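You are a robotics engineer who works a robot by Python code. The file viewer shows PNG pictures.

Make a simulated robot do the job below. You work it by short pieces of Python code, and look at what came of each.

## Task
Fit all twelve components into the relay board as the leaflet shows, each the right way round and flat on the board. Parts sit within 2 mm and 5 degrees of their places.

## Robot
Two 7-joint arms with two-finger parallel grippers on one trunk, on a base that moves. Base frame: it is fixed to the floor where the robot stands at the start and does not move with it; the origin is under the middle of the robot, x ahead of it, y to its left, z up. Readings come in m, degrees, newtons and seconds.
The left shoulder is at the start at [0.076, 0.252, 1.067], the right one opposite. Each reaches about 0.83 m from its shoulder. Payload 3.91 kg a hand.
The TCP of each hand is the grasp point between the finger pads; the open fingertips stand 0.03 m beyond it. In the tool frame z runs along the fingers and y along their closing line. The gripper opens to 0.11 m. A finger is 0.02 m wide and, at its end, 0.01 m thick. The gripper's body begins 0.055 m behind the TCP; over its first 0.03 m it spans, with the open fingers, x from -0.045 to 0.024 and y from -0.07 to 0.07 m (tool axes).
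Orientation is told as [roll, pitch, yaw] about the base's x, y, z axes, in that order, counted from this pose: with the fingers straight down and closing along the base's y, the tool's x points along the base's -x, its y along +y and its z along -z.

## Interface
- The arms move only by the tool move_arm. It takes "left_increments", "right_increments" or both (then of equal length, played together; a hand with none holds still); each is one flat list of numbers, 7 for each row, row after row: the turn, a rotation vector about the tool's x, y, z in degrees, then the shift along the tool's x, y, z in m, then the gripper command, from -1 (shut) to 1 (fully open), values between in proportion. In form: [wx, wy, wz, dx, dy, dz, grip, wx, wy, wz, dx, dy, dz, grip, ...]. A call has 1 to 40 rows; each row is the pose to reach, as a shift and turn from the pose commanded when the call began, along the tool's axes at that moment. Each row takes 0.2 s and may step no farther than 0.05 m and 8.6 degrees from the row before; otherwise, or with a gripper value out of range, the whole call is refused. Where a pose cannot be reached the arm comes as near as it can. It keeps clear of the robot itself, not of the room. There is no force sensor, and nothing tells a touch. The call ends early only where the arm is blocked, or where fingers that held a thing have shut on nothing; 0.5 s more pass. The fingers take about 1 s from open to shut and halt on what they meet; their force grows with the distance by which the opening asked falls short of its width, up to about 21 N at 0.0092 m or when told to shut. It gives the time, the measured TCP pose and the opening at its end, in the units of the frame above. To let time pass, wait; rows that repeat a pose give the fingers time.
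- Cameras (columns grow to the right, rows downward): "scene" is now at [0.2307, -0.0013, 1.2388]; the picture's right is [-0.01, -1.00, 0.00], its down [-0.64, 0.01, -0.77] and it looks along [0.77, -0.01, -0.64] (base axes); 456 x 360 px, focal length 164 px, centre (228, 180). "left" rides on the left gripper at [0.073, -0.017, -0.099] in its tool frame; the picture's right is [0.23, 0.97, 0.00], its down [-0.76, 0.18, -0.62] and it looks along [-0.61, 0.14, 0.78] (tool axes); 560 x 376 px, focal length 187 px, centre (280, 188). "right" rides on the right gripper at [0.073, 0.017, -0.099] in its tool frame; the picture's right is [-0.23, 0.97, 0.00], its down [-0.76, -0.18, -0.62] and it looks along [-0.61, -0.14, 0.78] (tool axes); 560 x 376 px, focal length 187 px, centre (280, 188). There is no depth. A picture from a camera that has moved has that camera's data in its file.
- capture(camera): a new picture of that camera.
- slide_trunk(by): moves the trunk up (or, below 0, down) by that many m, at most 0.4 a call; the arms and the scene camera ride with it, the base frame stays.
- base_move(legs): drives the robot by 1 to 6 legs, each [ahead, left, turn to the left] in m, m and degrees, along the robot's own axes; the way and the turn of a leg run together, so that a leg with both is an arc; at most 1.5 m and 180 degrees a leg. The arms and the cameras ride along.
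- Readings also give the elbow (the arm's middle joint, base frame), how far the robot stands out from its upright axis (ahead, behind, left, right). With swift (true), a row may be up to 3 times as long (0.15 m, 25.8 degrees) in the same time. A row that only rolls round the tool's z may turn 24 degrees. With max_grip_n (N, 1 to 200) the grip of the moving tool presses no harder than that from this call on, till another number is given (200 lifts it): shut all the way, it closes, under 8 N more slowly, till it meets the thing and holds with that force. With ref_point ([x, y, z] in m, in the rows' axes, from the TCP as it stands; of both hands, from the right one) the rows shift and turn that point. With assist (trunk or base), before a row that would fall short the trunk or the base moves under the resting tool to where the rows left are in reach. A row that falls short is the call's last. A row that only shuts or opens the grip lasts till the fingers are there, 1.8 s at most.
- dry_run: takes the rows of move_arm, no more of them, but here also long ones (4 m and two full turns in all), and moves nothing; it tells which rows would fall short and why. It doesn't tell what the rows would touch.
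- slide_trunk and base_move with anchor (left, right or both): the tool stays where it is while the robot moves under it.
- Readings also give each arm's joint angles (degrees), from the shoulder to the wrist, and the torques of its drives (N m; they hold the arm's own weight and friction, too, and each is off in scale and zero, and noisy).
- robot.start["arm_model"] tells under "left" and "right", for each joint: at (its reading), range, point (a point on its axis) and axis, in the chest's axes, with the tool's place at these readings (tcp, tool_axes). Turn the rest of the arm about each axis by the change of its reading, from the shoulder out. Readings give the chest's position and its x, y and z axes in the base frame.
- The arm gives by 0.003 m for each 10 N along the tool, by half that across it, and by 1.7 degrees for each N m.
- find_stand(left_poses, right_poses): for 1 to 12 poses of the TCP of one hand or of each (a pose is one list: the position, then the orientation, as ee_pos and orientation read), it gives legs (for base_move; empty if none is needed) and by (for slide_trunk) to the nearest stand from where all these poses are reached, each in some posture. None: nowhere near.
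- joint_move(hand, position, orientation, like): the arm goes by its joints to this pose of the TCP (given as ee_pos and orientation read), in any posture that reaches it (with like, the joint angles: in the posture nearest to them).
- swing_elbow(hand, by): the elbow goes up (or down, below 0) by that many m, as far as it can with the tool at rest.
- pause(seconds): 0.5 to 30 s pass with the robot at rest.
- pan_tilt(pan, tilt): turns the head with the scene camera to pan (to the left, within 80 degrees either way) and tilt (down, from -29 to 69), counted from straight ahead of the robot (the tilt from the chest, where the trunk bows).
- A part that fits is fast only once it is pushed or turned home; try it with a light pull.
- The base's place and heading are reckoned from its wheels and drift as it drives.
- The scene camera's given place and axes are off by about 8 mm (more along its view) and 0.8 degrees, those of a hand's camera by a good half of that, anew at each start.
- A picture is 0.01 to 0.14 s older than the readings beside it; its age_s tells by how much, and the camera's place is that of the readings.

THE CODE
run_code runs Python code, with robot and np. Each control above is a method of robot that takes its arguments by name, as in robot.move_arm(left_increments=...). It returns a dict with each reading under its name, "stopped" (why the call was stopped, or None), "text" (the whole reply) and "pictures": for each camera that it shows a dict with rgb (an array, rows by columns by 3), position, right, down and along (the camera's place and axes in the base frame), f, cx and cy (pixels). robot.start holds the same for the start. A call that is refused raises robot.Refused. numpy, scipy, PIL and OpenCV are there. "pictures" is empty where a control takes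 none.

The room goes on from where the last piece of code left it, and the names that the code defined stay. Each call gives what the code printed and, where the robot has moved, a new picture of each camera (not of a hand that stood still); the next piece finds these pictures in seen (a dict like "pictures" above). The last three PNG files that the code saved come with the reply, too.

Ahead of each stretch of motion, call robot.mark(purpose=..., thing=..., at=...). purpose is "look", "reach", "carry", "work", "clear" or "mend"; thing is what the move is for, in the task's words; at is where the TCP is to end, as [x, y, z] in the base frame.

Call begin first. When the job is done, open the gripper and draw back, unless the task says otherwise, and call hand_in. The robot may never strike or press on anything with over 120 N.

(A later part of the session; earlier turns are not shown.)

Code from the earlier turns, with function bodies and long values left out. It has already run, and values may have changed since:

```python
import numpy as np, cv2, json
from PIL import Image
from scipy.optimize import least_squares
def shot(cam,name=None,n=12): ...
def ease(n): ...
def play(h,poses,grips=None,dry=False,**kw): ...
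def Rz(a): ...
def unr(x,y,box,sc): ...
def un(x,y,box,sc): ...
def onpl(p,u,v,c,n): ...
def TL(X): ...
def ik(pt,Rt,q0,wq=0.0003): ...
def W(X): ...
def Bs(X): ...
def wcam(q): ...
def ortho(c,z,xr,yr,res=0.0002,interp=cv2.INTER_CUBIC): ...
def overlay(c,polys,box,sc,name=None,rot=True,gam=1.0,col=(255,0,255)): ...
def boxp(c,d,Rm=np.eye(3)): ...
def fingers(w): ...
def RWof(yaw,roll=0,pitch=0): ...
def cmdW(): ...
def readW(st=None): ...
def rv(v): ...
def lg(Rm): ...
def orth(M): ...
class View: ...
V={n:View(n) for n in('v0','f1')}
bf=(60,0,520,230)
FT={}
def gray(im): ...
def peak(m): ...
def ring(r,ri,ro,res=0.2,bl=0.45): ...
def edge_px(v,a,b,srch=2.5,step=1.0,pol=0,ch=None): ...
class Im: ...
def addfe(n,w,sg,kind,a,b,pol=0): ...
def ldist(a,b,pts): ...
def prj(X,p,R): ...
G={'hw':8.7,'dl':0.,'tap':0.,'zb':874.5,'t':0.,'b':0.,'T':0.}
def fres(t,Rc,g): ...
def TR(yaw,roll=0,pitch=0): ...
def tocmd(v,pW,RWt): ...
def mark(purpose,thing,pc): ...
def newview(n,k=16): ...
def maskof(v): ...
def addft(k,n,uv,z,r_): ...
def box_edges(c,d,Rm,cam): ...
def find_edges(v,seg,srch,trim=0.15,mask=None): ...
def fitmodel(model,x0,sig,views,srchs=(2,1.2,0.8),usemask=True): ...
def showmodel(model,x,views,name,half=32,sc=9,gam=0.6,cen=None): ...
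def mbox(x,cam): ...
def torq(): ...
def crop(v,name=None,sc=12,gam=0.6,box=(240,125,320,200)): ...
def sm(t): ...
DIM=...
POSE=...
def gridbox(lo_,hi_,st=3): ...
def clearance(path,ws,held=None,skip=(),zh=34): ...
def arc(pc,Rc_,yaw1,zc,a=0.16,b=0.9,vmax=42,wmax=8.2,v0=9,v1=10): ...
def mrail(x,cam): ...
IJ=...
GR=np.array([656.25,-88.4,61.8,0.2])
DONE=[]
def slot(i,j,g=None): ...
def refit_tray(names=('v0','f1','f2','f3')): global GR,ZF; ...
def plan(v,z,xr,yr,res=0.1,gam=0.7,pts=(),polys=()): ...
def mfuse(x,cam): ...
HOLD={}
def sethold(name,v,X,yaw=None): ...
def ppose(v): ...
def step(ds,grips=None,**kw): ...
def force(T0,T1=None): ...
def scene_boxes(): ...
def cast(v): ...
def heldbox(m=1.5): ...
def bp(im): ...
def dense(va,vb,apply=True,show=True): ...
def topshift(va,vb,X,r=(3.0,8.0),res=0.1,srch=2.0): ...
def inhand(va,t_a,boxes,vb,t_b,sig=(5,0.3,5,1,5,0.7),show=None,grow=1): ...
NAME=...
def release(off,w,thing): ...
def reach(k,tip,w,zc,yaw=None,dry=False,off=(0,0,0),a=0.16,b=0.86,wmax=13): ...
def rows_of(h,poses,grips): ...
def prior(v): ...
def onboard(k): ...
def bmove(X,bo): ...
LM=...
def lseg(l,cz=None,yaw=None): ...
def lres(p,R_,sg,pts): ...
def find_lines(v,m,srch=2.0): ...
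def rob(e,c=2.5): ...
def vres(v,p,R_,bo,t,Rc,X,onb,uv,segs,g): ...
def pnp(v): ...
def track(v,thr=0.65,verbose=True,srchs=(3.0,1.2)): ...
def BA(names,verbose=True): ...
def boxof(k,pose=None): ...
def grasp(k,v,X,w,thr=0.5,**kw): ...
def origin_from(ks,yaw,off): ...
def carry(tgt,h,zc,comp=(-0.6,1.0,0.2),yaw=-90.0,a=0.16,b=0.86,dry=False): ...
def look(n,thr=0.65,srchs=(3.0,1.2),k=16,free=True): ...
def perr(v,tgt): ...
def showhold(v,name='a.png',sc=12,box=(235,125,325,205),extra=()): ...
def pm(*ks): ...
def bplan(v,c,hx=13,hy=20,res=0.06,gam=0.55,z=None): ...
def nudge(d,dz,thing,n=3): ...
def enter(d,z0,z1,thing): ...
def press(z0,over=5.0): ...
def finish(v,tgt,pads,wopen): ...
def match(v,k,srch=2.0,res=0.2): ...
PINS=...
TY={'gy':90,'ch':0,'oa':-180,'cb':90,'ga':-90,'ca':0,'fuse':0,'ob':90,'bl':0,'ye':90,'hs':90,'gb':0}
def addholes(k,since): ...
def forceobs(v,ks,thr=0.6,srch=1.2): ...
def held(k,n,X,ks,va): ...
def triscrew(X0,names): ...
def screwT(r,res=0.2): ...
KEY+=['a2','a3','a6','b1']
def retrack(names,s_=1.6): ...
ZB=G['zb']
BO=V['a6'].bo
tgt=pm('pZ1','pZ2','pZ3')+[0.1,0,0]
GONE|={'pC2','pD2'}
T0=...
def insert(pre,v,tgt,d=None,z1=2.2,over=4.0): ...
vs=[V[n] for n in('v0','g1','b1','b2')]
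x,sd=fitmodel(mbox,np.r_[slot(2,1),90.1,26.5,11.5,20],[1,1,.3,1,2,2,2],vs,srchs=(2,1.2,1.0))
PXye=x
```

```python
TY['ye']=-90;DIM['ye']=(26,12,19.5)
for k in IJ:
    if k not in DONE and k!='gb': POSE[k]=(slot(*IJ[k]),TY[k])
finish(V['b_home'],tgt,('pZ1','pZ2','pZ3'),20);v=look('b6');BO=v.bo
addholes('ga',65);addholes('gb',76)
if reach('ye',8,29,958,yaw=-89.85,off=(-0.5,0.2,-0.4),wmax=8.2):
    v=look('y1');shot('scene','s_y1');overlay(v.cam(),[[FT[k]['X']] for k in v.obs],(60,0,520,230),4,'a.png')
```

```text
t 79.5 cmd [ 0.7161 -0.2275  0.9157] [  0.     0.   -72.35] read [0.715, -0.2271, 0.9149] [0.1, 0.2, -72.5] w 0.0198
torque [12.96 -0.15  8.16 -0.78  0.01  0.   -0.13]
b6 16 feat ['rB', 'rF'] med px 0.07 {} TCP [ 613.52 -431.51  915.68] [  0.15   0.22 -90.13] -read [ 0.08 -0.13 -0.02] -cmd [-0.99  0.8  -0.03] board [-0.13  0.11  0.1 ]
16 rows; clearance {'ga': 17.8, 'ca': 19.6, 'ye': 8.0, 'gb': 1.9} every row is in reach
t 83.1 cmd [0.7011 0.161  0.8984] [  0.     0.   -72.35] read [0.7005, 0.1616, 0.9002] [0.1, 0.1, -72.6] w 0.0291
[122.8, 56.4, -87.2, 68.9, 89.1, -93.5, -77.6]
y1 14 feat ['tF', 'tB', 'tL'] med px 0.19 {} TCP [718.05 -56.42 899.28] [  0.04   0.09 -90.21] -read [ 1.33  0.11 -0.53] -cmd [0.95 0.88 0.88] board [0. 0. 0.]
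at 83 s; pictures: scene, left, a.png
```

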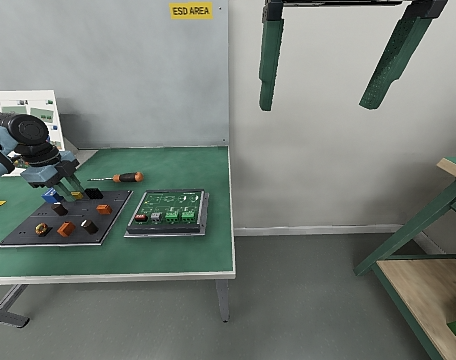

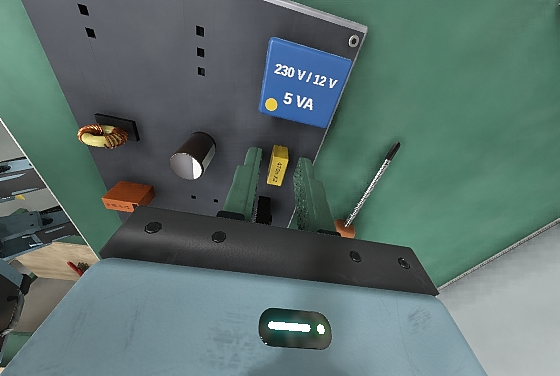

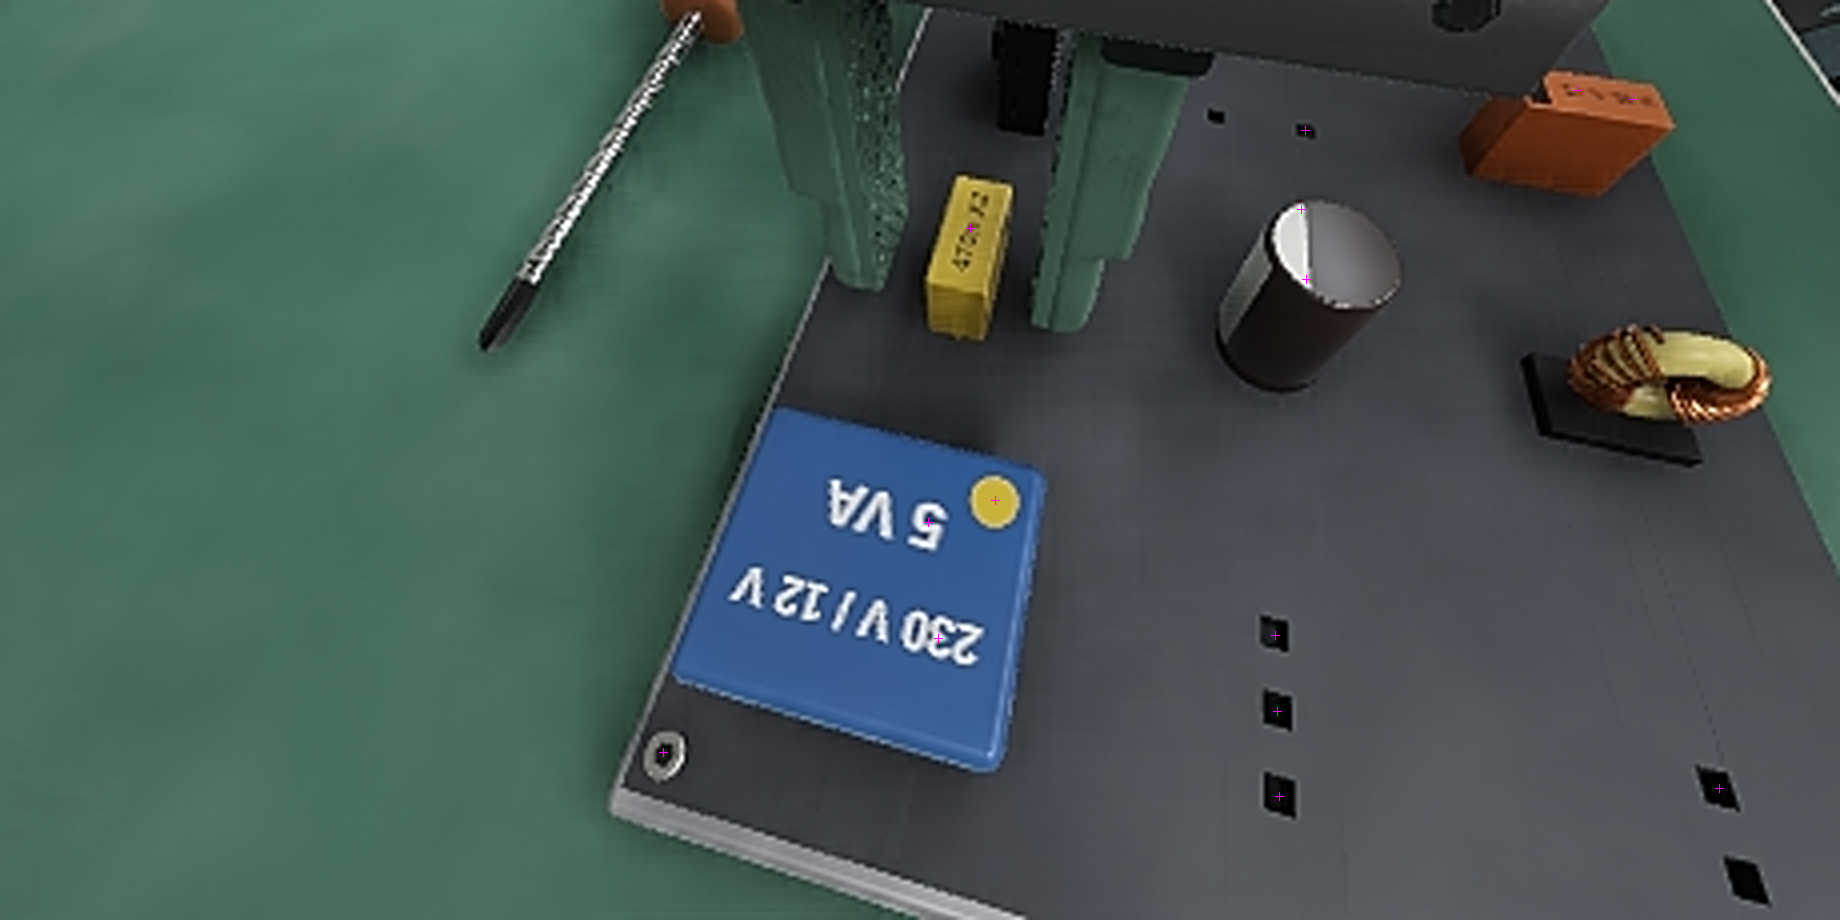

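```python
for k,a,r_ in(('bdot',(995,501),4.5),('bl5',(928,523),4.5),('bl2',(938,638),5),('ye1',(970,230),5)): addft(k,'y1',unr(*a,bf,4),FT[k]['X'][2],r_)
addft('bl3','y1',unr(780,595,bf,4),FT['bdot']['X'][2],5)
KEY+=['b2','b3','b6','y1']
def update(show=2):
    global ZB
    retrack(KEY);BA(KEY,verbose=show);ZB=G['zb']
retrack(KEY,2.2);BA(KEY,verbose=False);update()
print({k:FT[k]['X'].round(2).tolist() for k in FT if k[:2] in('h_','ye')})
vs=[V[n] for n in('v0','g1','b1','y1')]
x,sd=fitmodel(mbox,PXye,[1,1,.3,1,2,2,2],vs,srchs=(1.2,1.0));refit_tray(('v0','f1','f2','f3'));ZF=860.8;print(x.round(2),slot(2,1))
X=0.5*(x[:3]+slot(2,1));X[2]=ZF
grasp('ye',V['y1'],X,22)
v=held('ye','y2',X,('ye1',),V['y1']);showhold(v)
```

```text
HE t [  78.82  -17.08 -101.94] [0.17 0.12 0.3 ] rot [ 0.037 -0.445 -0.336]
{'hw': 9.84, 'dl': 0.49, 'tap': -0.43, 'zb': 878.11, 't': 0.18, 'b': 0.16, 'T': 0.2} {'tF': [562.5, 860.8], 'tB': [748.3, 860.9], 'tL': [35.1, 860.8], 'tR': [-212.8, 860.7], 'rB': [728.3, 879.9], 'rF': [584.4, 880.1], 'sL': [-283.4, 880.4]}
b6 16 px 0.03 lines 0.04 tcp-read [ 0.09 -0.11  0.02] [ 0.01  0.   -0.03] tcp-cmd [-0.98  0.83  0.  ] board [-0.1   0.09  0.07]
y1 14 px 0.08 lines 0.05 tcp-read [ 1.15  0.02 -0.55] [-0.01  0.02  0.  ] tcp-cmd [0.77 0.8  0.86] board [0. 0. 0.]
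{'h_fuse0': [644.47, -119.83, 860.83], 'h_fuse1': [666.81, -118.48, 858.69], 'h_gy0': [593.19, -1.02, 860.9], 'h_gy1': [590.21, 4.38, 852.02], 'ye1': [717.3, -57.44, 881.12], 'h_ga0': [654.98, 14.37, 860.79], 'h_ga1': [654.97, 4.18, 860.94], 'h_ga2': [655.31, -5.71, 860.8], 'h_gb0': [707.78, -181.75, 860.8], 'h_gb1': [717.94, -181.75, 860.8], 'h_gb2': [728.1, -181.75, 860.8]}
grid [655.3889 -88.7291  62.0905   0.1615] ZF 861.1116001446545
ob [ 655.62 -181.56  861.48   89.88   28.19   12.92   24.05] off in part axes [0.3  0.04 0.37]
ga [655.16   4.22 861.22 -90.08  30.26  13.6   18.2 ] off in part axes [0.19 0.03 0.11]
bl [717.53   4.82 860.7   -0.3   40.75  33.94  30.62] off in part axes [ 0.32  0.24 -0.41]
oa [ 592.9  -120.05  860.45 -179.99   28.08   12.75   25.69] off in part axes [ 0.48  0.1  -0.66]
gy [593.09   3.92 861.09  90.68  20.01  13.67  18.54] off in part axes [-0.31 -0.05 -0.03]
gb [ 717.86 -181.63  861.26   -0.     30.46   13.67   18.01] off in part axes [0.12 0.06 0.14]
[717.18 -57.57 861.45  90.24  25.61  11.79  18.96] [717.3917 -57.509  860.8   ]
offset [-0.59 -1.04  0.  ]
t 83.8 cmd [0.7009 0.1598 0.8984] [  0.     0.   -72.35] read [0.7011, 0.1597, 0.8988] [0.0, -0.1, -72.6] w 0.0111
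torque [12.78 -0.77  7.45 -0.48  0.   -0.05 -0.16]
y2 13 feat ['tF', 'tB', 'tL'] med px 0.09 {} TCP [716.76 -57.64 899.05] [  0.05   0.04 -90.16] -read [1.1  0.5  0.26] -cmd [0.25 0.7  0.65] board [0. 0. 0.]
  dense y1 y2 20477 rms 0.031 TCP-cmd [0.2  0.67 0.64]
[(0.7, array([-0.4459,  0.0276,  0.    ]))]
hold {'name': 'ye', 't': array([ 0.107 ,  0.0808, 38.2435]), 'dyaw': 0.0}
at 84 s; pictures: scene, left, a.png
```

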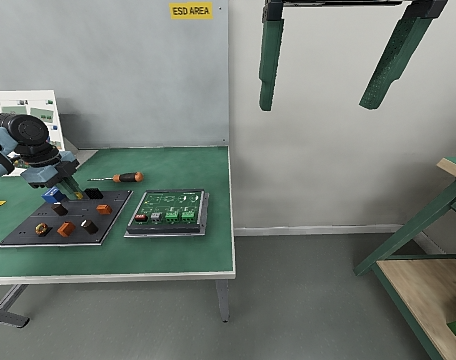

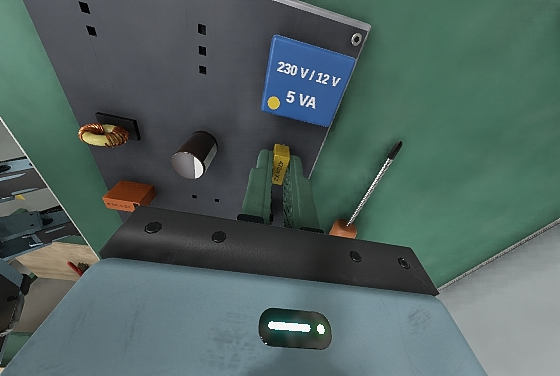

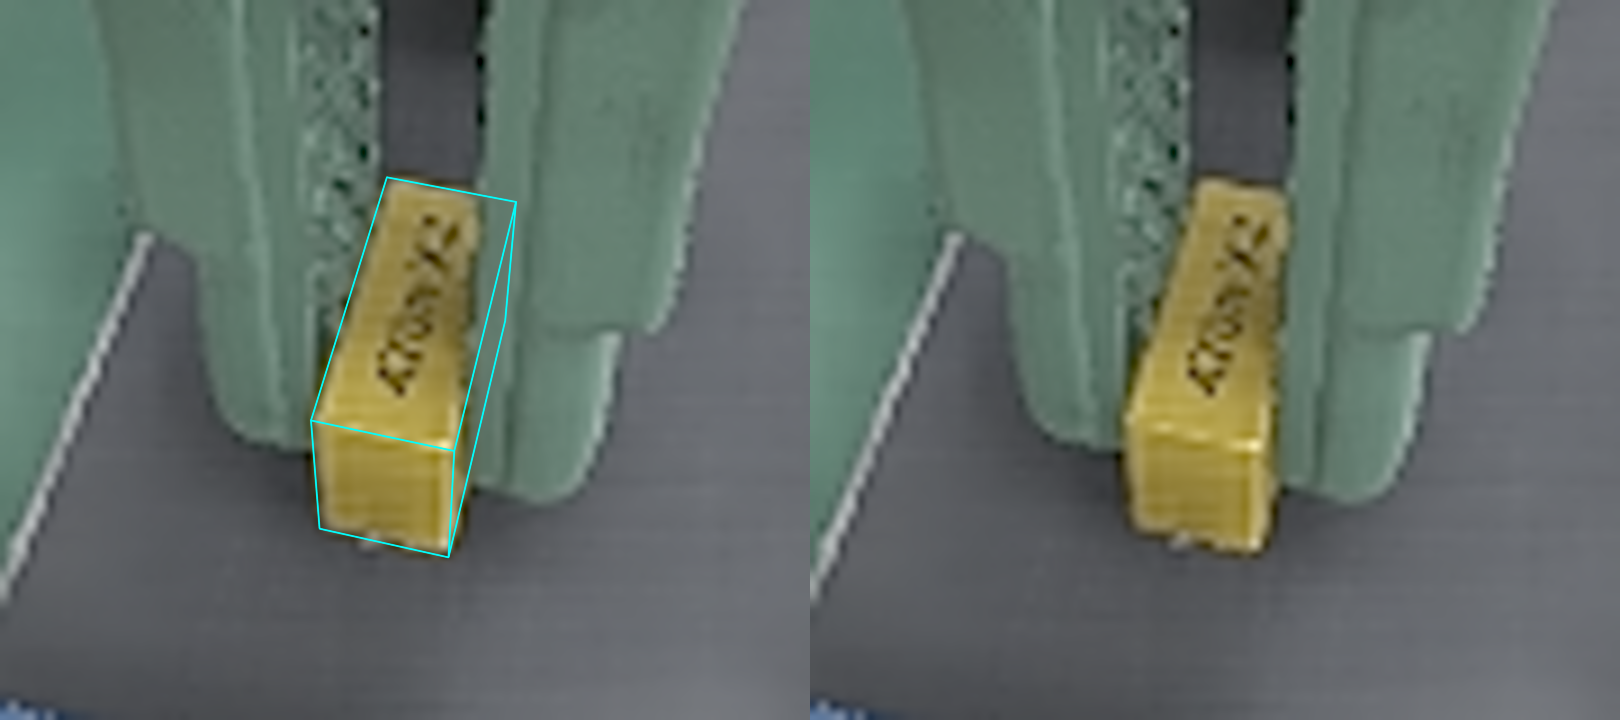

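```python
import inspect
try:
    src=inspect.getsource(BA)
    src=src.replace("(X[onb,2]-g['zb'])/0.05]","(X[onb|hol,2]-np.where(onb,g['zb'],Ls[:4,1].mean())[onb|hol])/0.05]").replace("enumerate(np.where(onb)[0])","enumerate(np.where(onb|hol)[0])").replace("    for v in vs: v.pri=prior(v)","    hol=np.array([k[:2]=='h_' for k in ks])\n    for v in vs: v.pri=prior(v)").replace("(1 if onboard(k) else 2)","(1 if onboard(k) or k[:2]=='h_' else 2)")
    exec(src);print('BA patched')
except Exception as ex: print('no source',ex)
addholes('gy',50);addholes('fuse',19);addholes('ga',65);addholes('gb',76)
tgt=pm('pY1','pY2')
if carry(bmove(tgt,BO),6.6,958,comp=(-0.7,0.85,0.4)):
    T0=torq();v=look('y3');perr(v,tgt);showhold(v)
```

```text
BA patched
14 rows; clearance {'fuse': 13.6, 'hs': 17.2} every row is in reach
t 87.0 cmd [ 0.7112 -0.0987  0.9225] [  0.     0.   -72.35] read [0.7112, -0.1, 0.9231] [0.0, -0.1, -72.6] w 0.0111
[12.55 -1.37  8.21 -1.19 -0.03  0.   -0.16] [125.5, 44.9, -87.0, 102.2, 93.6, -94.9, -32.6]
y3 7 feat ['sL'] med px 0.1 {} TCP [ 648.13 -308.12  923.25] [  0.1   -0.01 -90.16] -read [0.47 0.51 0.35] -cmd [-0.44 -0.13  0.7 ] board [-0.13 -0.34  0.06]
y3 part - place [ 0.28 -0.54  6.9 ] tilt [ 0.1  -0.01] yaw err -0.32
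at 87 s; pictures: scene, left, a.png
```

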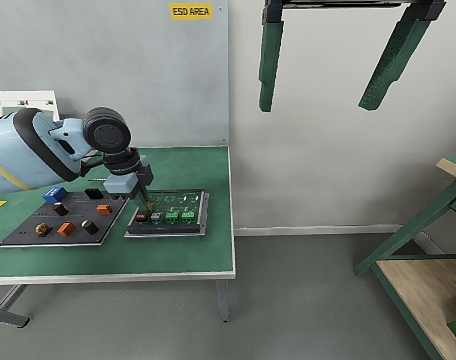

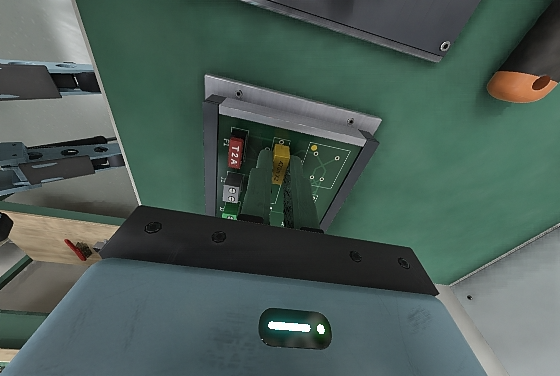

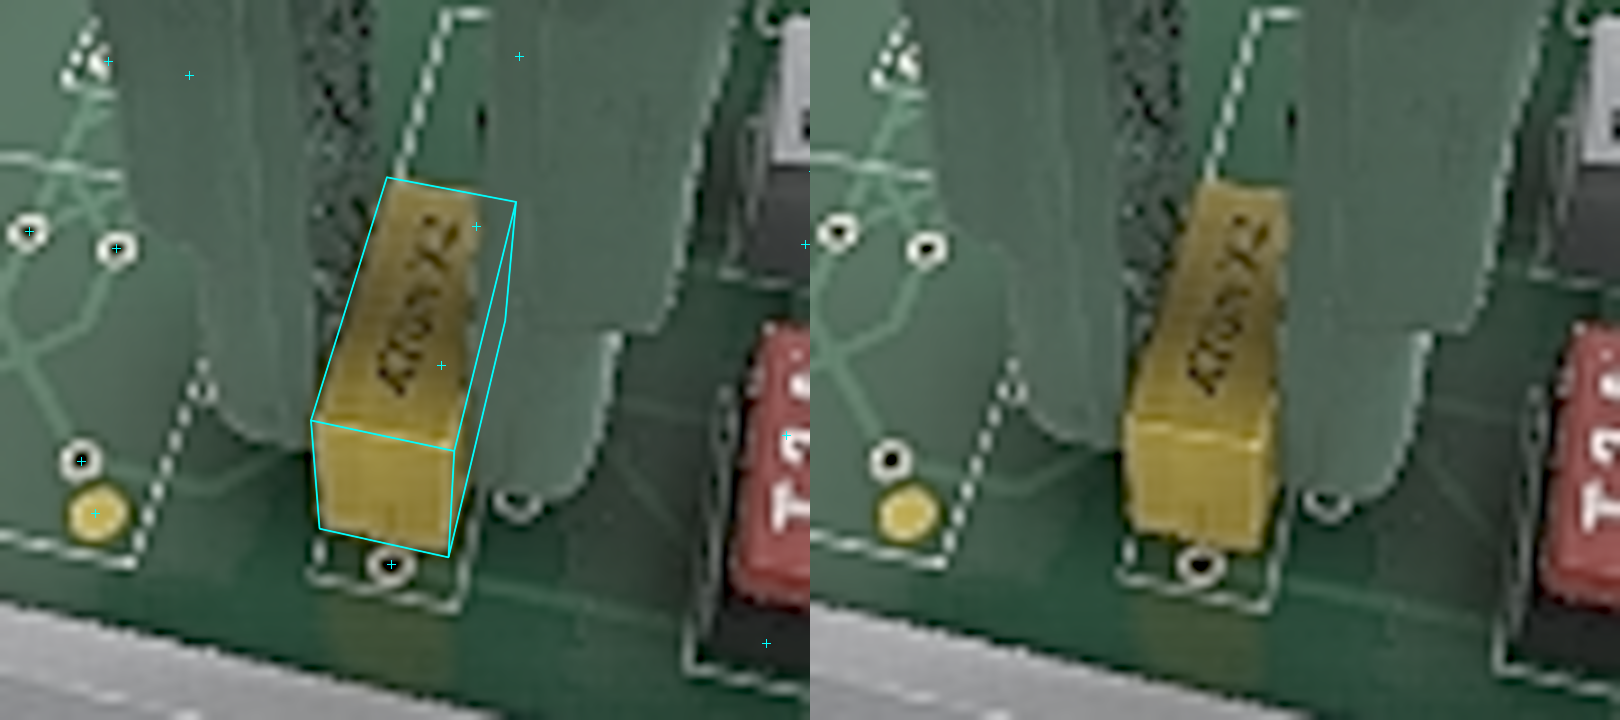

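```python
v=insert('y',V['y3'],tgt,d=[-0.1,0.3])
```

```text
y3 part - place [ 0.28 -0.54  6.9 ] tilt [ 0.1  -0.01] yaw err -0.32
t 88.0 cmd [ 0.711  -0.0984  0.9178] [  0.     0.   -72.35] read [0.7107, -0.0985, 0.9187] [0.0, -0.1, -72.6] w 0.0111
torque [12.93 -1.79  8.41 -0.92  0.07 -0.11 -0.17]
y_in 7 feat ['rB', 'sL'] med px 0.07 {} TCP [ 647.65 -307.07  918.3 ] [  0.03  -0.07 -90.13] -read [ 0.14  0.09 -1.  ] -cmd [-0.83  0.62  0.46] board [-0.2  -0.22  0.07]
y_in part - place [-0.16  0.35  1.96] tilt [ 0.03 -0.07] yaw err -0.3
force [-0.7 -0.7  0.9]
t 88.8 cmd [ 0.711  -0.0984  0.9124] [  0.     0.   -72.35] read [0.7096, -0.0981, 0.9168] [0.2, 0.1, -72.5] w 0.0111
torque [ 9.89 -1.46  5.94 -0.41 -0.05  0.25 -0.13]
y_home 7 feat ['rB', 'sL'] med px 0.07 {} TCP [ 647.62 -307.55  916.59] [  0.19   0.06 -90.13] -read [ 0.54 -0.23 -0.03] -cmd [-0.86  0.14  4.21] board [-0.37 -0.2   0.06]
y_home part - place [ 0.08 -0.08  0.25] tilt [0.19 0.06] yaw err -0.29
force [-1.2 -0.4 -5.9]
at 89 s; pictures: scene, left, a.png
```

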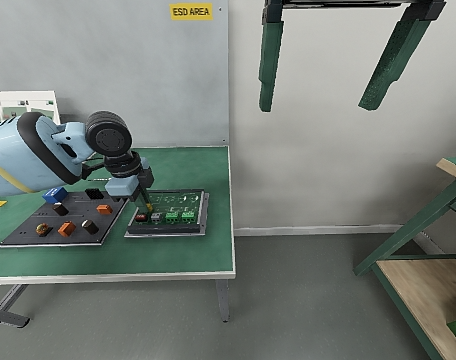

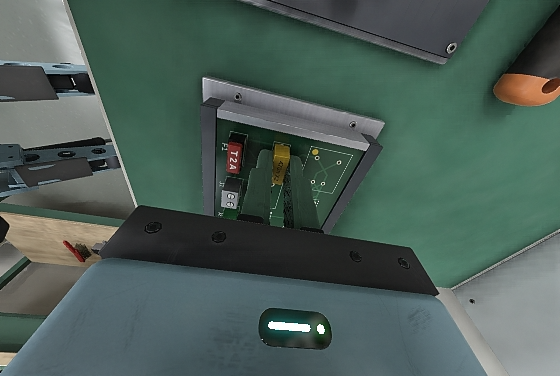

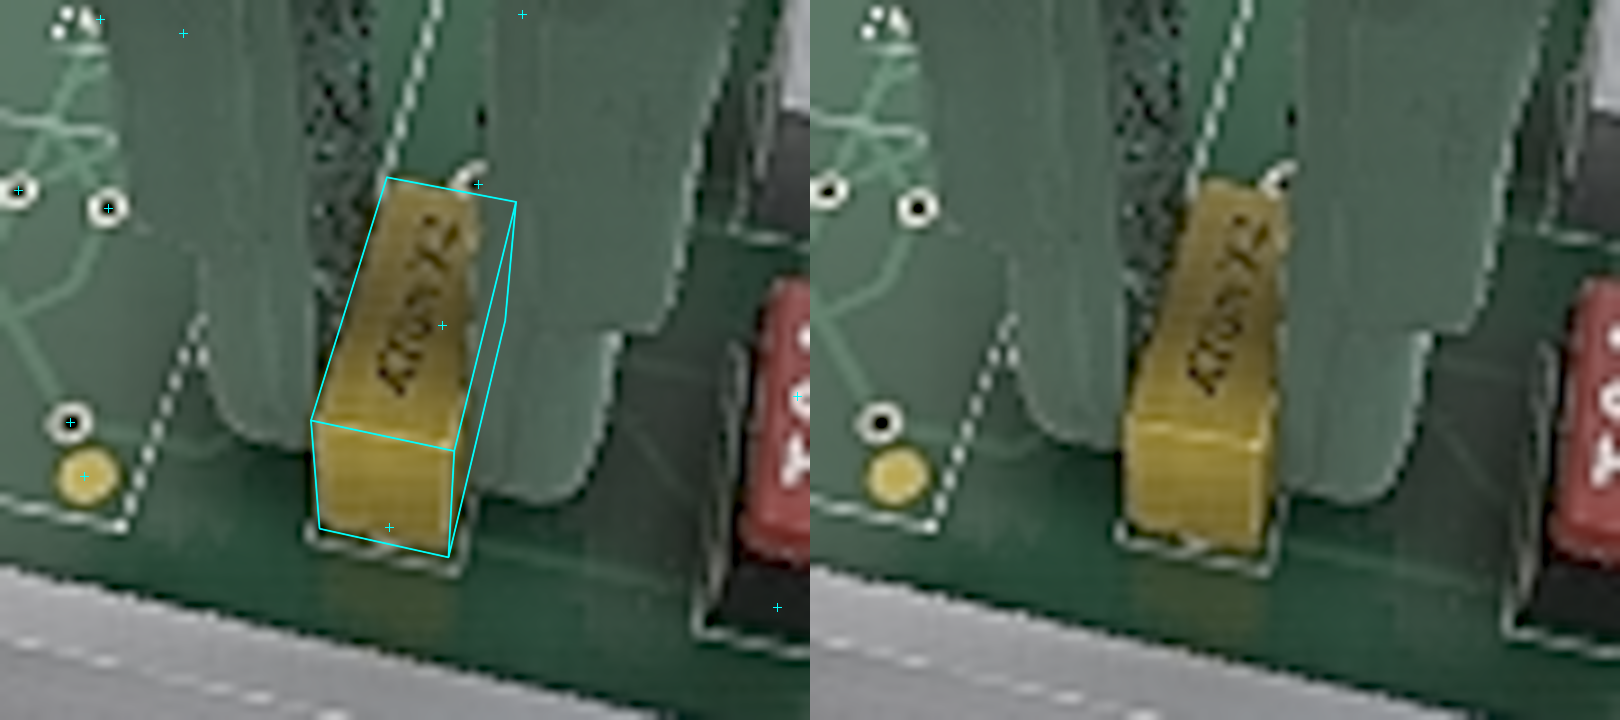

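```python
DIM['oa']=DIM['ob']=(28.8,12.8,24.5)
finish(V['y_home'],tgt,('pY1','pY2'),18.5);v=look('y6');BO=v.bo;addholes('ye',86)
if reach('oa',9,30,958,yaw=-179.85,off=(0.3,-0.2,-0.4),wmax=8.2):
    v=look('o1');shot('scene','s_o1');overlay(v.cam(),[[FT[k]['X']] for k in v.obs],(60,0,520,230),3,'a.png')
    KEY+=['y2','y3','o1'];update()
    tK=np.r_[pm('pK1','pK2','pK3','pK4')[0],(pm('pK1','pK2')[1]+FT['pK3']['X'][1])/2,ZB];tM=np.r_[pm('pM1','pM2','pM3','pM4')[0],(pm('pM1','pM2')[1]+FT['pM3']['X'][1])/2,ZB]
    print(tK,tM,[(FT['pK%d'%i]['X']-tK)[:2].round(2) for i in range(1,5)],[(FT['pM%d'%i]['X']-tM)[:2].round(2) for i in range(1,5)])
    Image.fromarray(np.vstack([np.mean([bplan(V[n],t_,hx=11,hy=22,res=.04,gam=1) for n in('b3','b_in','b_home','b6')],0).astype(np.uint8) for t_ in(tK,tM)])).save('b.png')
```

```text
t 89.5 cmd [ 0.711  -0.0984  0.9166] [  0.     0.   -72.35] read [0.7096, -0.0981, 0.9169] [0.1, 0.1, -72.5] w 0.018
torque [12.5  -1.37  8.29 -0.71  0.02 -0.01 -0.13]
y6 8 feat ['rB', 'sL'] med px 0.09 {} TCP [ 647.68 -307.61  916.64] [  0.13   0.08 -90.12] -read [ 0.62 -0.28 -0.07] -cmd [-0.79  0.08  0.05] board [-0.24 -0.25  0.12]
17 rows; clearance {'oa': 8.4, 'cb': 19.4, 'fuse': 10.0, 'ye': 2.7} every row is in reach
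t 93.4 cmd [0.6025 0.064  0.8994] [   0.     0.  -162.5] read [0.6035, 0.0638, 0.9003] [0.0, 0.0, -162.5] w 0.0303
[122.5, 73.6, -86.4, 108.6, 91.4, -93.8, -145.1]
o1 18 feat ['tF', 'tL', 'rF', 'sL'] med px 0.13 {'cb1': 0.9, 'ca1': 0.8} TCP [ 593.69 -120.21  899.68] [ -0.04   0.04 179.85] -read [-0.78 -0.53 -0.32] -cmd [-0.14 -0.04  0.28] board [0. 0. 0.]
HE t [  78.8   -17.03 -101.92] [0.16 0.11 0.28] rot [ 0.042 -0.441 -0.32 ]
{'hw': 9.84, 'dl': 0.48, 'tap': -0.42, 'zb': 878.06, 't': 0.16, 'b': 0.16, 'T': 0.19} {'tF': [562.5, 860.9], 'tB': [748.2, 860.9], 'tL': [35.0, 860.8], 'tR': [-212.8, 860.7], 'rB': [728.4, 879.7], 'rF': [584.3, 879.8], 'sL': [-283.4, 880.3]}
y3 7 px 0.07 lines 0.04 tcp-read [0.41 0.49 0.3 ] [ 0.04 -0.03 -0.03] tcp-cmd [-0.49 -0.14  0.65] board [-0.13 -0.33  0.06]
o1 18 px 0.12 lines 0.11 tcp-read [-0.84 -0.54 -0.37] [-0.01  0.04 -0.03] tcp-cmd [-0.19 -0.06  0.23] board [0. 0. 0.]
[ 648.3755 -391.3217  878.0579] [ 648.5172 -431.4944  878.0579] [array([ 3.77, 11.55]), array([-3.81, 11.52]), array([  3.84, -11.54]), array([-3.79, -4.03])] [array([ 3.76, 11.64]), array([-3.88, 11.56]), array([  3.95, -11.6 ]), array([-3.83, -4.06])]
at 93 s; pictures: scene, left, a.png, b.png
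```

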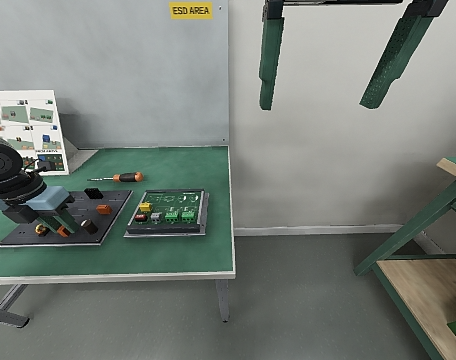

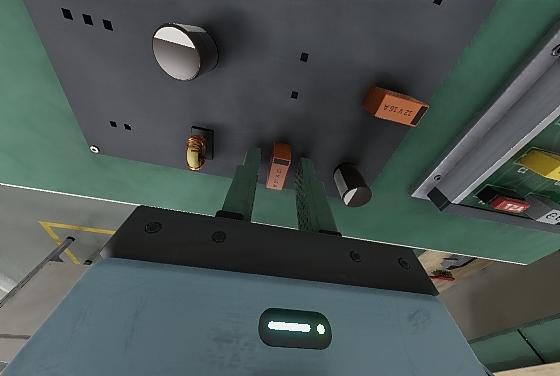

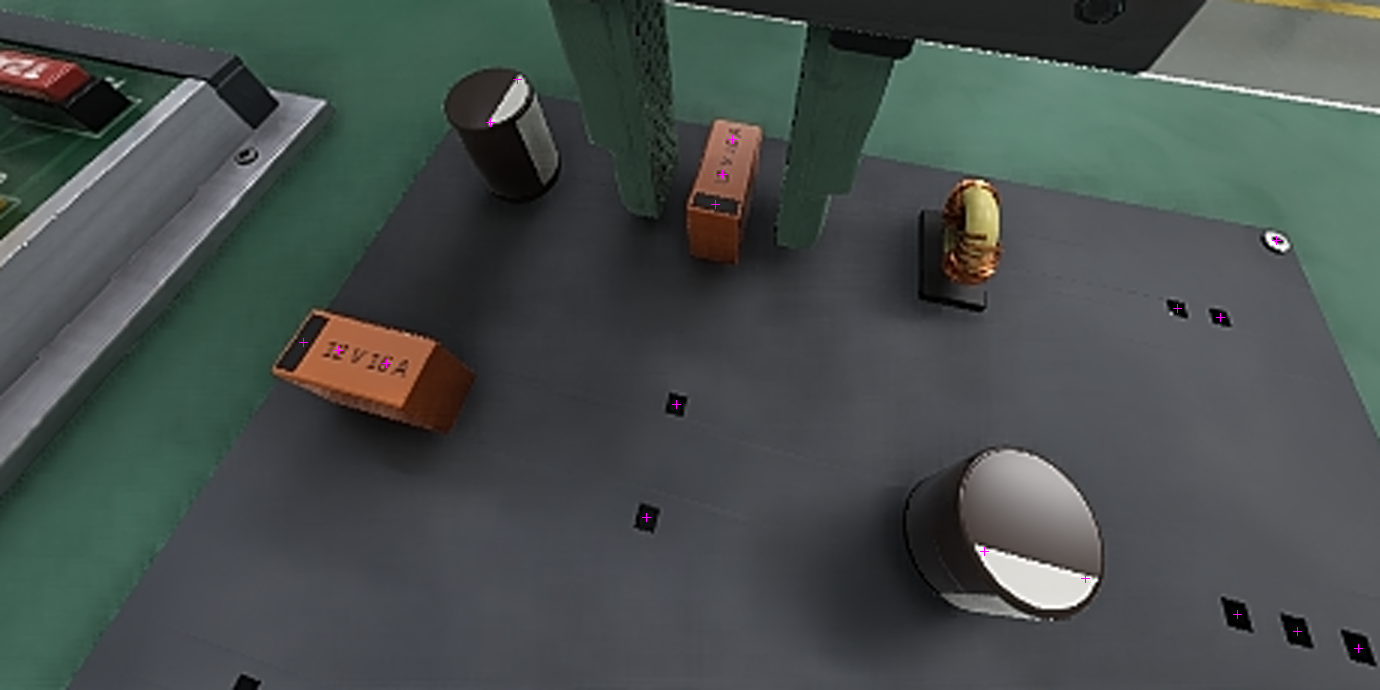

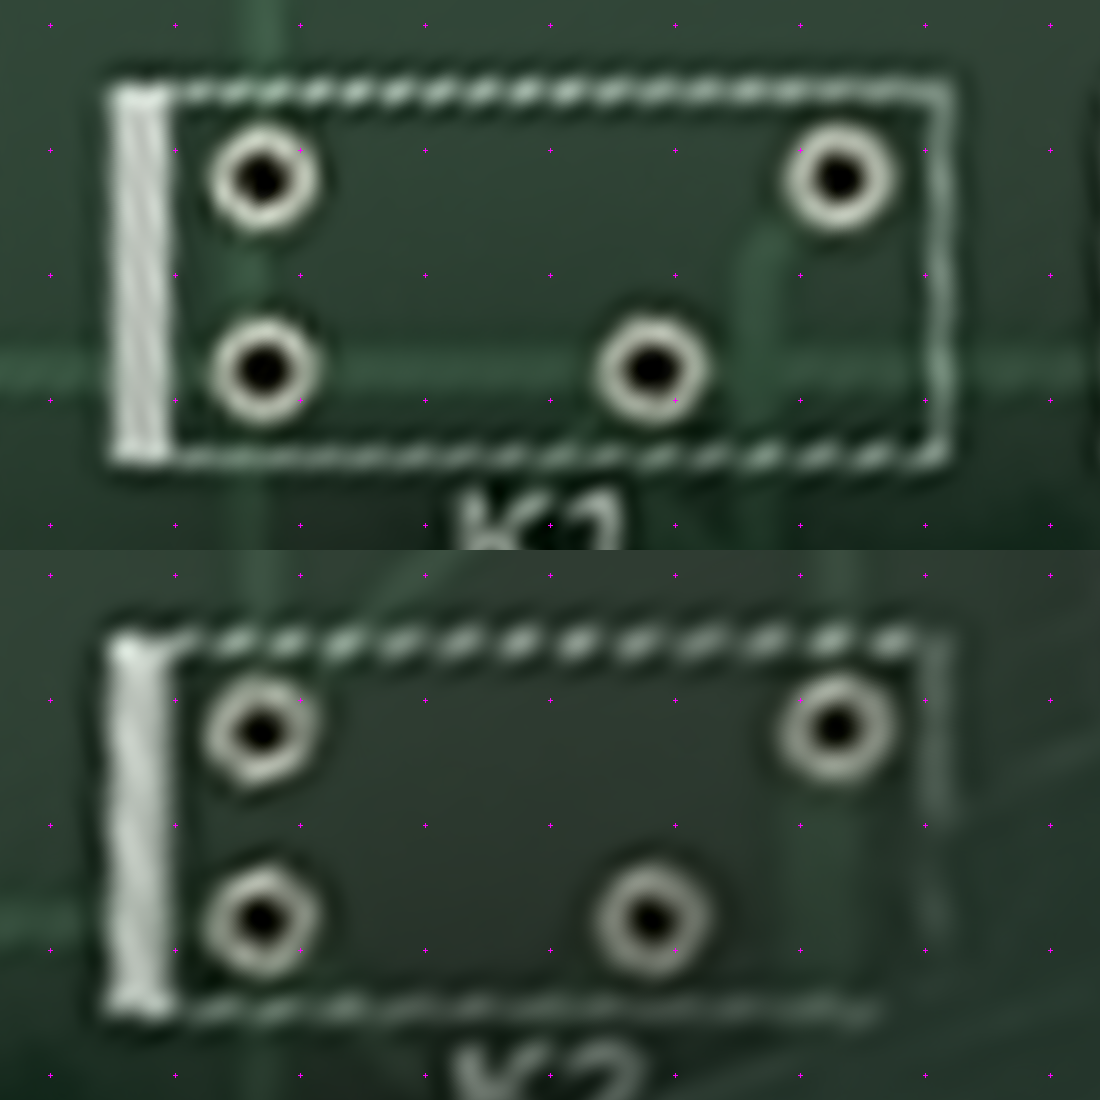

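```python
PINS['oa']=PINS['ob']=[(-11.5,3.8),(-11.5,-3.8),(11.5,3.8),(4,-3.8)]
def regrid():
    global GR,ZF
    seenk={k for n in KEY for k in V[n].obs};rows=[]
    for k in PINS:
        for i,(a,b) in enumerate(PINS[k]):
            f='h_%s%d'%(k,i)
            if f in seenk: rows.append((f,IJ[k],FT[f]['X']-Rz(TY[k]+G['t'])@[a,b,0]))
    rows.append(('gbs',IJ['gb'],origin_from(('gb1','gb2','gb3'),0,[0,1.0,19.2])));rows.append(('gas',IJ['ga'],origin_from(('ga1','ga2','ga3'),-90,[0,1.0,19.2])))
    o=least_squares(lambda g:np.concatenate([(slot(*ij,g)-X)[:2] for f,ij,X in rows]),GR);GR=o.x;ZF=np.mean([LM[k]['z'] for k in('tF','tB','tL','tR')])
    print('grid',GR,ZF,'rms',o.fun.std().round(2),'max',np.abs(o.fun).max().round(2))
    for k in IJ:
        if k not in DONE: POSE[k]=(slot(*IJ[k]),TY[k])
regrid()
for k in('oa','ob'):
    x,sd=fitmodel(mbox,np.r_[slot(*IJ[k]),TY[k]+.15,29,12.7,24.6],[1,1,.3,1,.5,.5,1],[V[n] for n in('v0','f1','f2','b1','o1','y1')],srchs=(.8,.7));print(k,x.round(2),((x[:3]-slot(*IJ[k]))@Rz(TY[k])).round(2))
X=slot(0,2)
for k in('oa','oa2','oa3'): FT[k].update(ref='o1',uv=V['o1'].pr(FT[k]['X']),r=4.0)
grasp('oa',V['o1'],X,23,thr=0.7)
v=held('oa','o2',X,('oa','oa2','oa3'),V['o1']);showhold(v)
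```

```text
grid [655.3442 -88.8284  61.9558   0.1849] 860.8510158264666 rms 0.04 max 0.1
oa [ 593.42 -119.97  861.18 -179.5    28.84   12.78   24.37] [ 0.07 -0.04  0.33]
ob [ 655.65 -181.78  861.07   90.3    28.69   12.75   24.44] [-0.02 -0.    0.22]
offset [-0.14  0.22  0.  ]
t 94.3 cmd [0.6025 0.064  0.8994] [   0.     0.  -162.5] read [0.6038, 0.0639, 0.9003] [0.0, 0.0, -162.5] w 0.0121
torque [ 9.34 -0.68  8.16 -0.55  0.   -0.04 -0.12]
o2 16 feat ['tF', 'tL', 'tR', 'rF', 'sL'] med px 0.08 {'ca1': 0.9} TCP [ 594.05 -120.26  899.63] [  0.    -0.01 179.88] -read [-0.75 -0.58 -0.32] -cmd [ 0.22 -0.09  0.23] board [0. 0. 0.]
  dense o1 o2 24545 rms 0.021 TCP-cmd [ 0.2  -0.1   0.23]
[(0.94, array([-0.1753, -0.7335,  0.    ])), (0.78, array([-0.4982, -0.2576,  0.    ])), (0.61, array([-0.3123, -0.6775,  0.    ]))]
hold {'name': 'oa', 't': array([-0.8595,  0.2997, 38.775 ]), 'dyaw': 0.0}
at 94 s; pictures: scene, left, a.png
```

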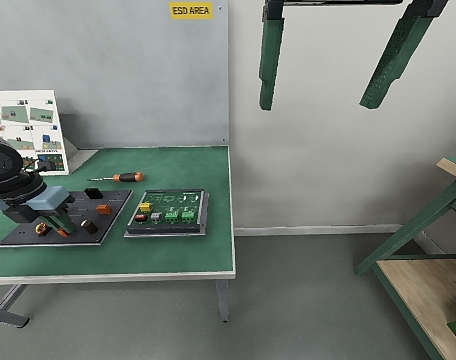

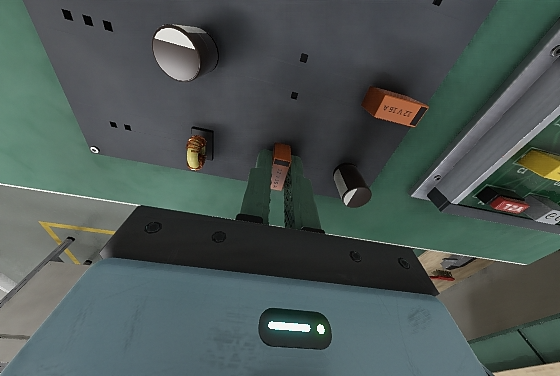

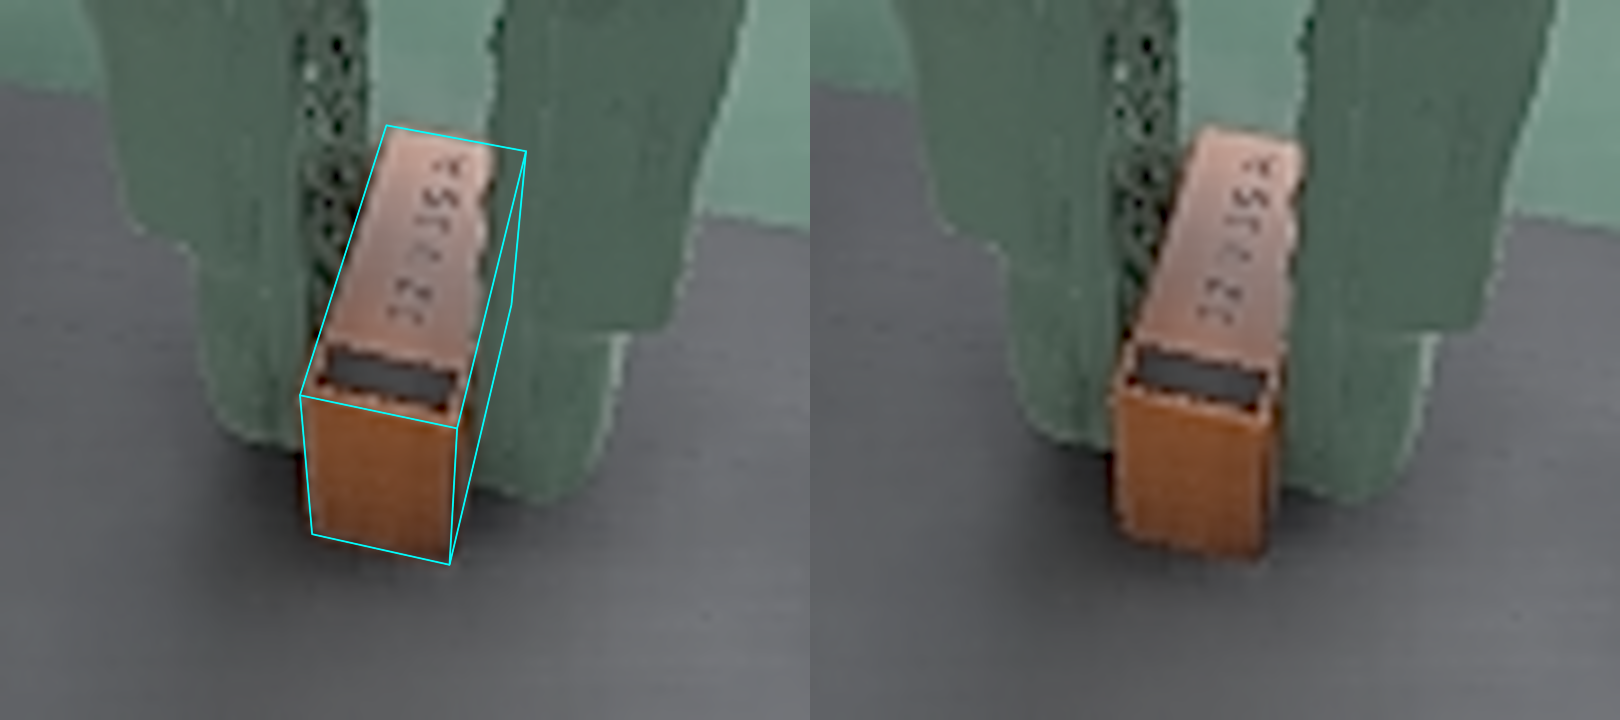

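```python
HOLD['t'][:2]=[-0.75,0.1];YB=-90+0.16;tgt=tK
if carry(bmove(tgt,BO),6.6,962,comp=(-0.9,0.55,0.45),yaw=-89.7):
    T0=torq();v=look('o3');perr(v,tgt);showhold(v)
```

```text
17 rows; clearance {'cb': 17.8, 'ga': 12.5, 'ye': 19.6, 'gb': 19.8} every row is in reach
t 98.2 cmd [ 0.7366 -0.1781  0.923 ] [  0.     0.   -72.05] read [0.7345, -0.1776, 0.9235] [0.2, 0.2, -72.4] w 0.0121
[13.41 -0.35  8.13 -0.86 -0.05  0.01 -0.16] [126.8, 33.2, -88.2, 99.3, 94.4, -93.8, -23.6]
o3 12 feat ['rB', 'rF'] med px 0.05 {'rF': 0.8} TCP [ 646.88 -390.64  923.84] [  0.18   0.24 -89.88] -read [-0.47 -0.26  0.26] -cmd [-2.1   0.74  0.86] board [-0.25  0.21  0.16]
o3 part - place [-1.09 -0.1   7.01] tilt [0.18 0.24] yaw err -0.2
at 98 s; pictures: scene, left, a.png
```

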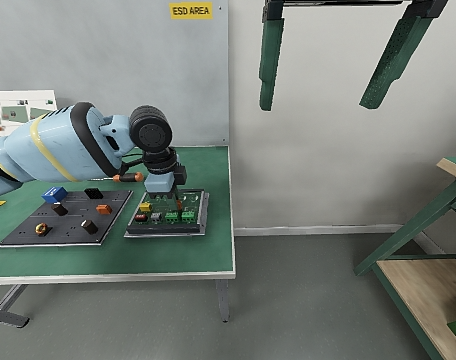

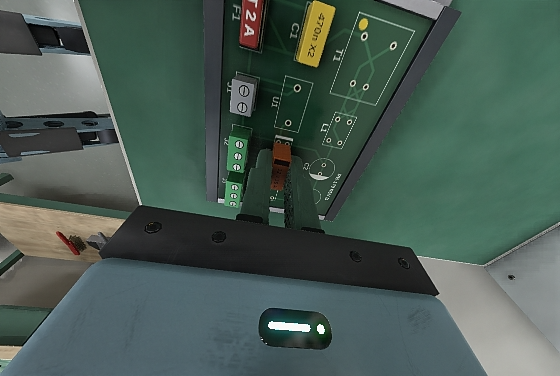

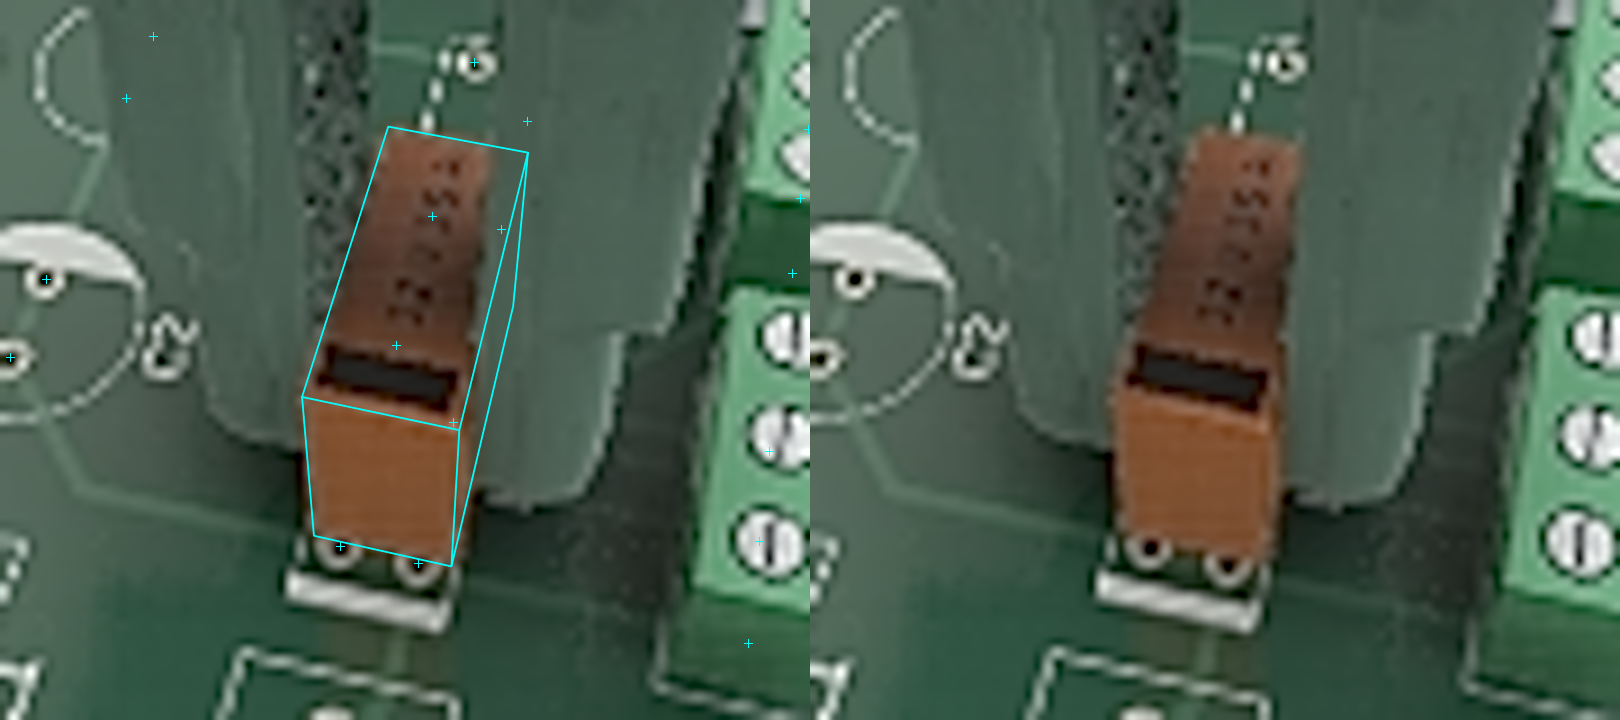

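```python
v=insert('o',V['o3'],tgt,d=[0.6,0])
```

```text
o3 part - place [-1.09 -0.1   7.01] tilt [0.18 0.24] yaw err -0.2
t 99.2 cmd [ 0.7372 -0.1779  0.9182] [  0.     0.   -72.05] read [0.7355, -0.1777, 0.9192] [0.2, 0.2, -72.5] w 0.0121
torque [13.54 -0.51  8.26 -0.64 -0.04  0.02 -0.1 ]
o_in 12 feat ['rB'] med px 0.05 {} TCP [ 647.95 -391.04  918.22] [  0.18   0.19 -89.99] -read [ 0.22  0.28 -0.51] -cmd [-1.63  0.35  0.05] board [-0.34 -0.24  0.09]
o_in part - place [ 0.09 -0.08  1.39] tilt [0.18 0.19] yaw err -0.24
force [-0.5 -0.3  0.4]
t 100.1 cmd [ 0.7372 -0.1779  0.9133] [  0.     0.   -72.05] read [0.7356, -0.1772, 0.9173] [0.3, 0.0, -72.4] w 0.0121
torque [10.54 -1.15  5.85 -0.48 -0.08  0.3  -0.15]
o_home 12 feat ['rB'] med px 0.04 {} TCP [ 648.   -390.43  917.32] [  0.27  -0.   -89.92] -read [ 0.5  -0.41 -0.16] -cmd [-1.58  0.95  4.04] board [-0.27  0.34  0.16]
o_home part - place [ 0.11 -0.18  0.49] tilt [ 0.27 -0.  ] yaw err -0.24
force [ 0.2 -1.6 -6.9]
at 100 s; pictures: scene, left, a.png
```

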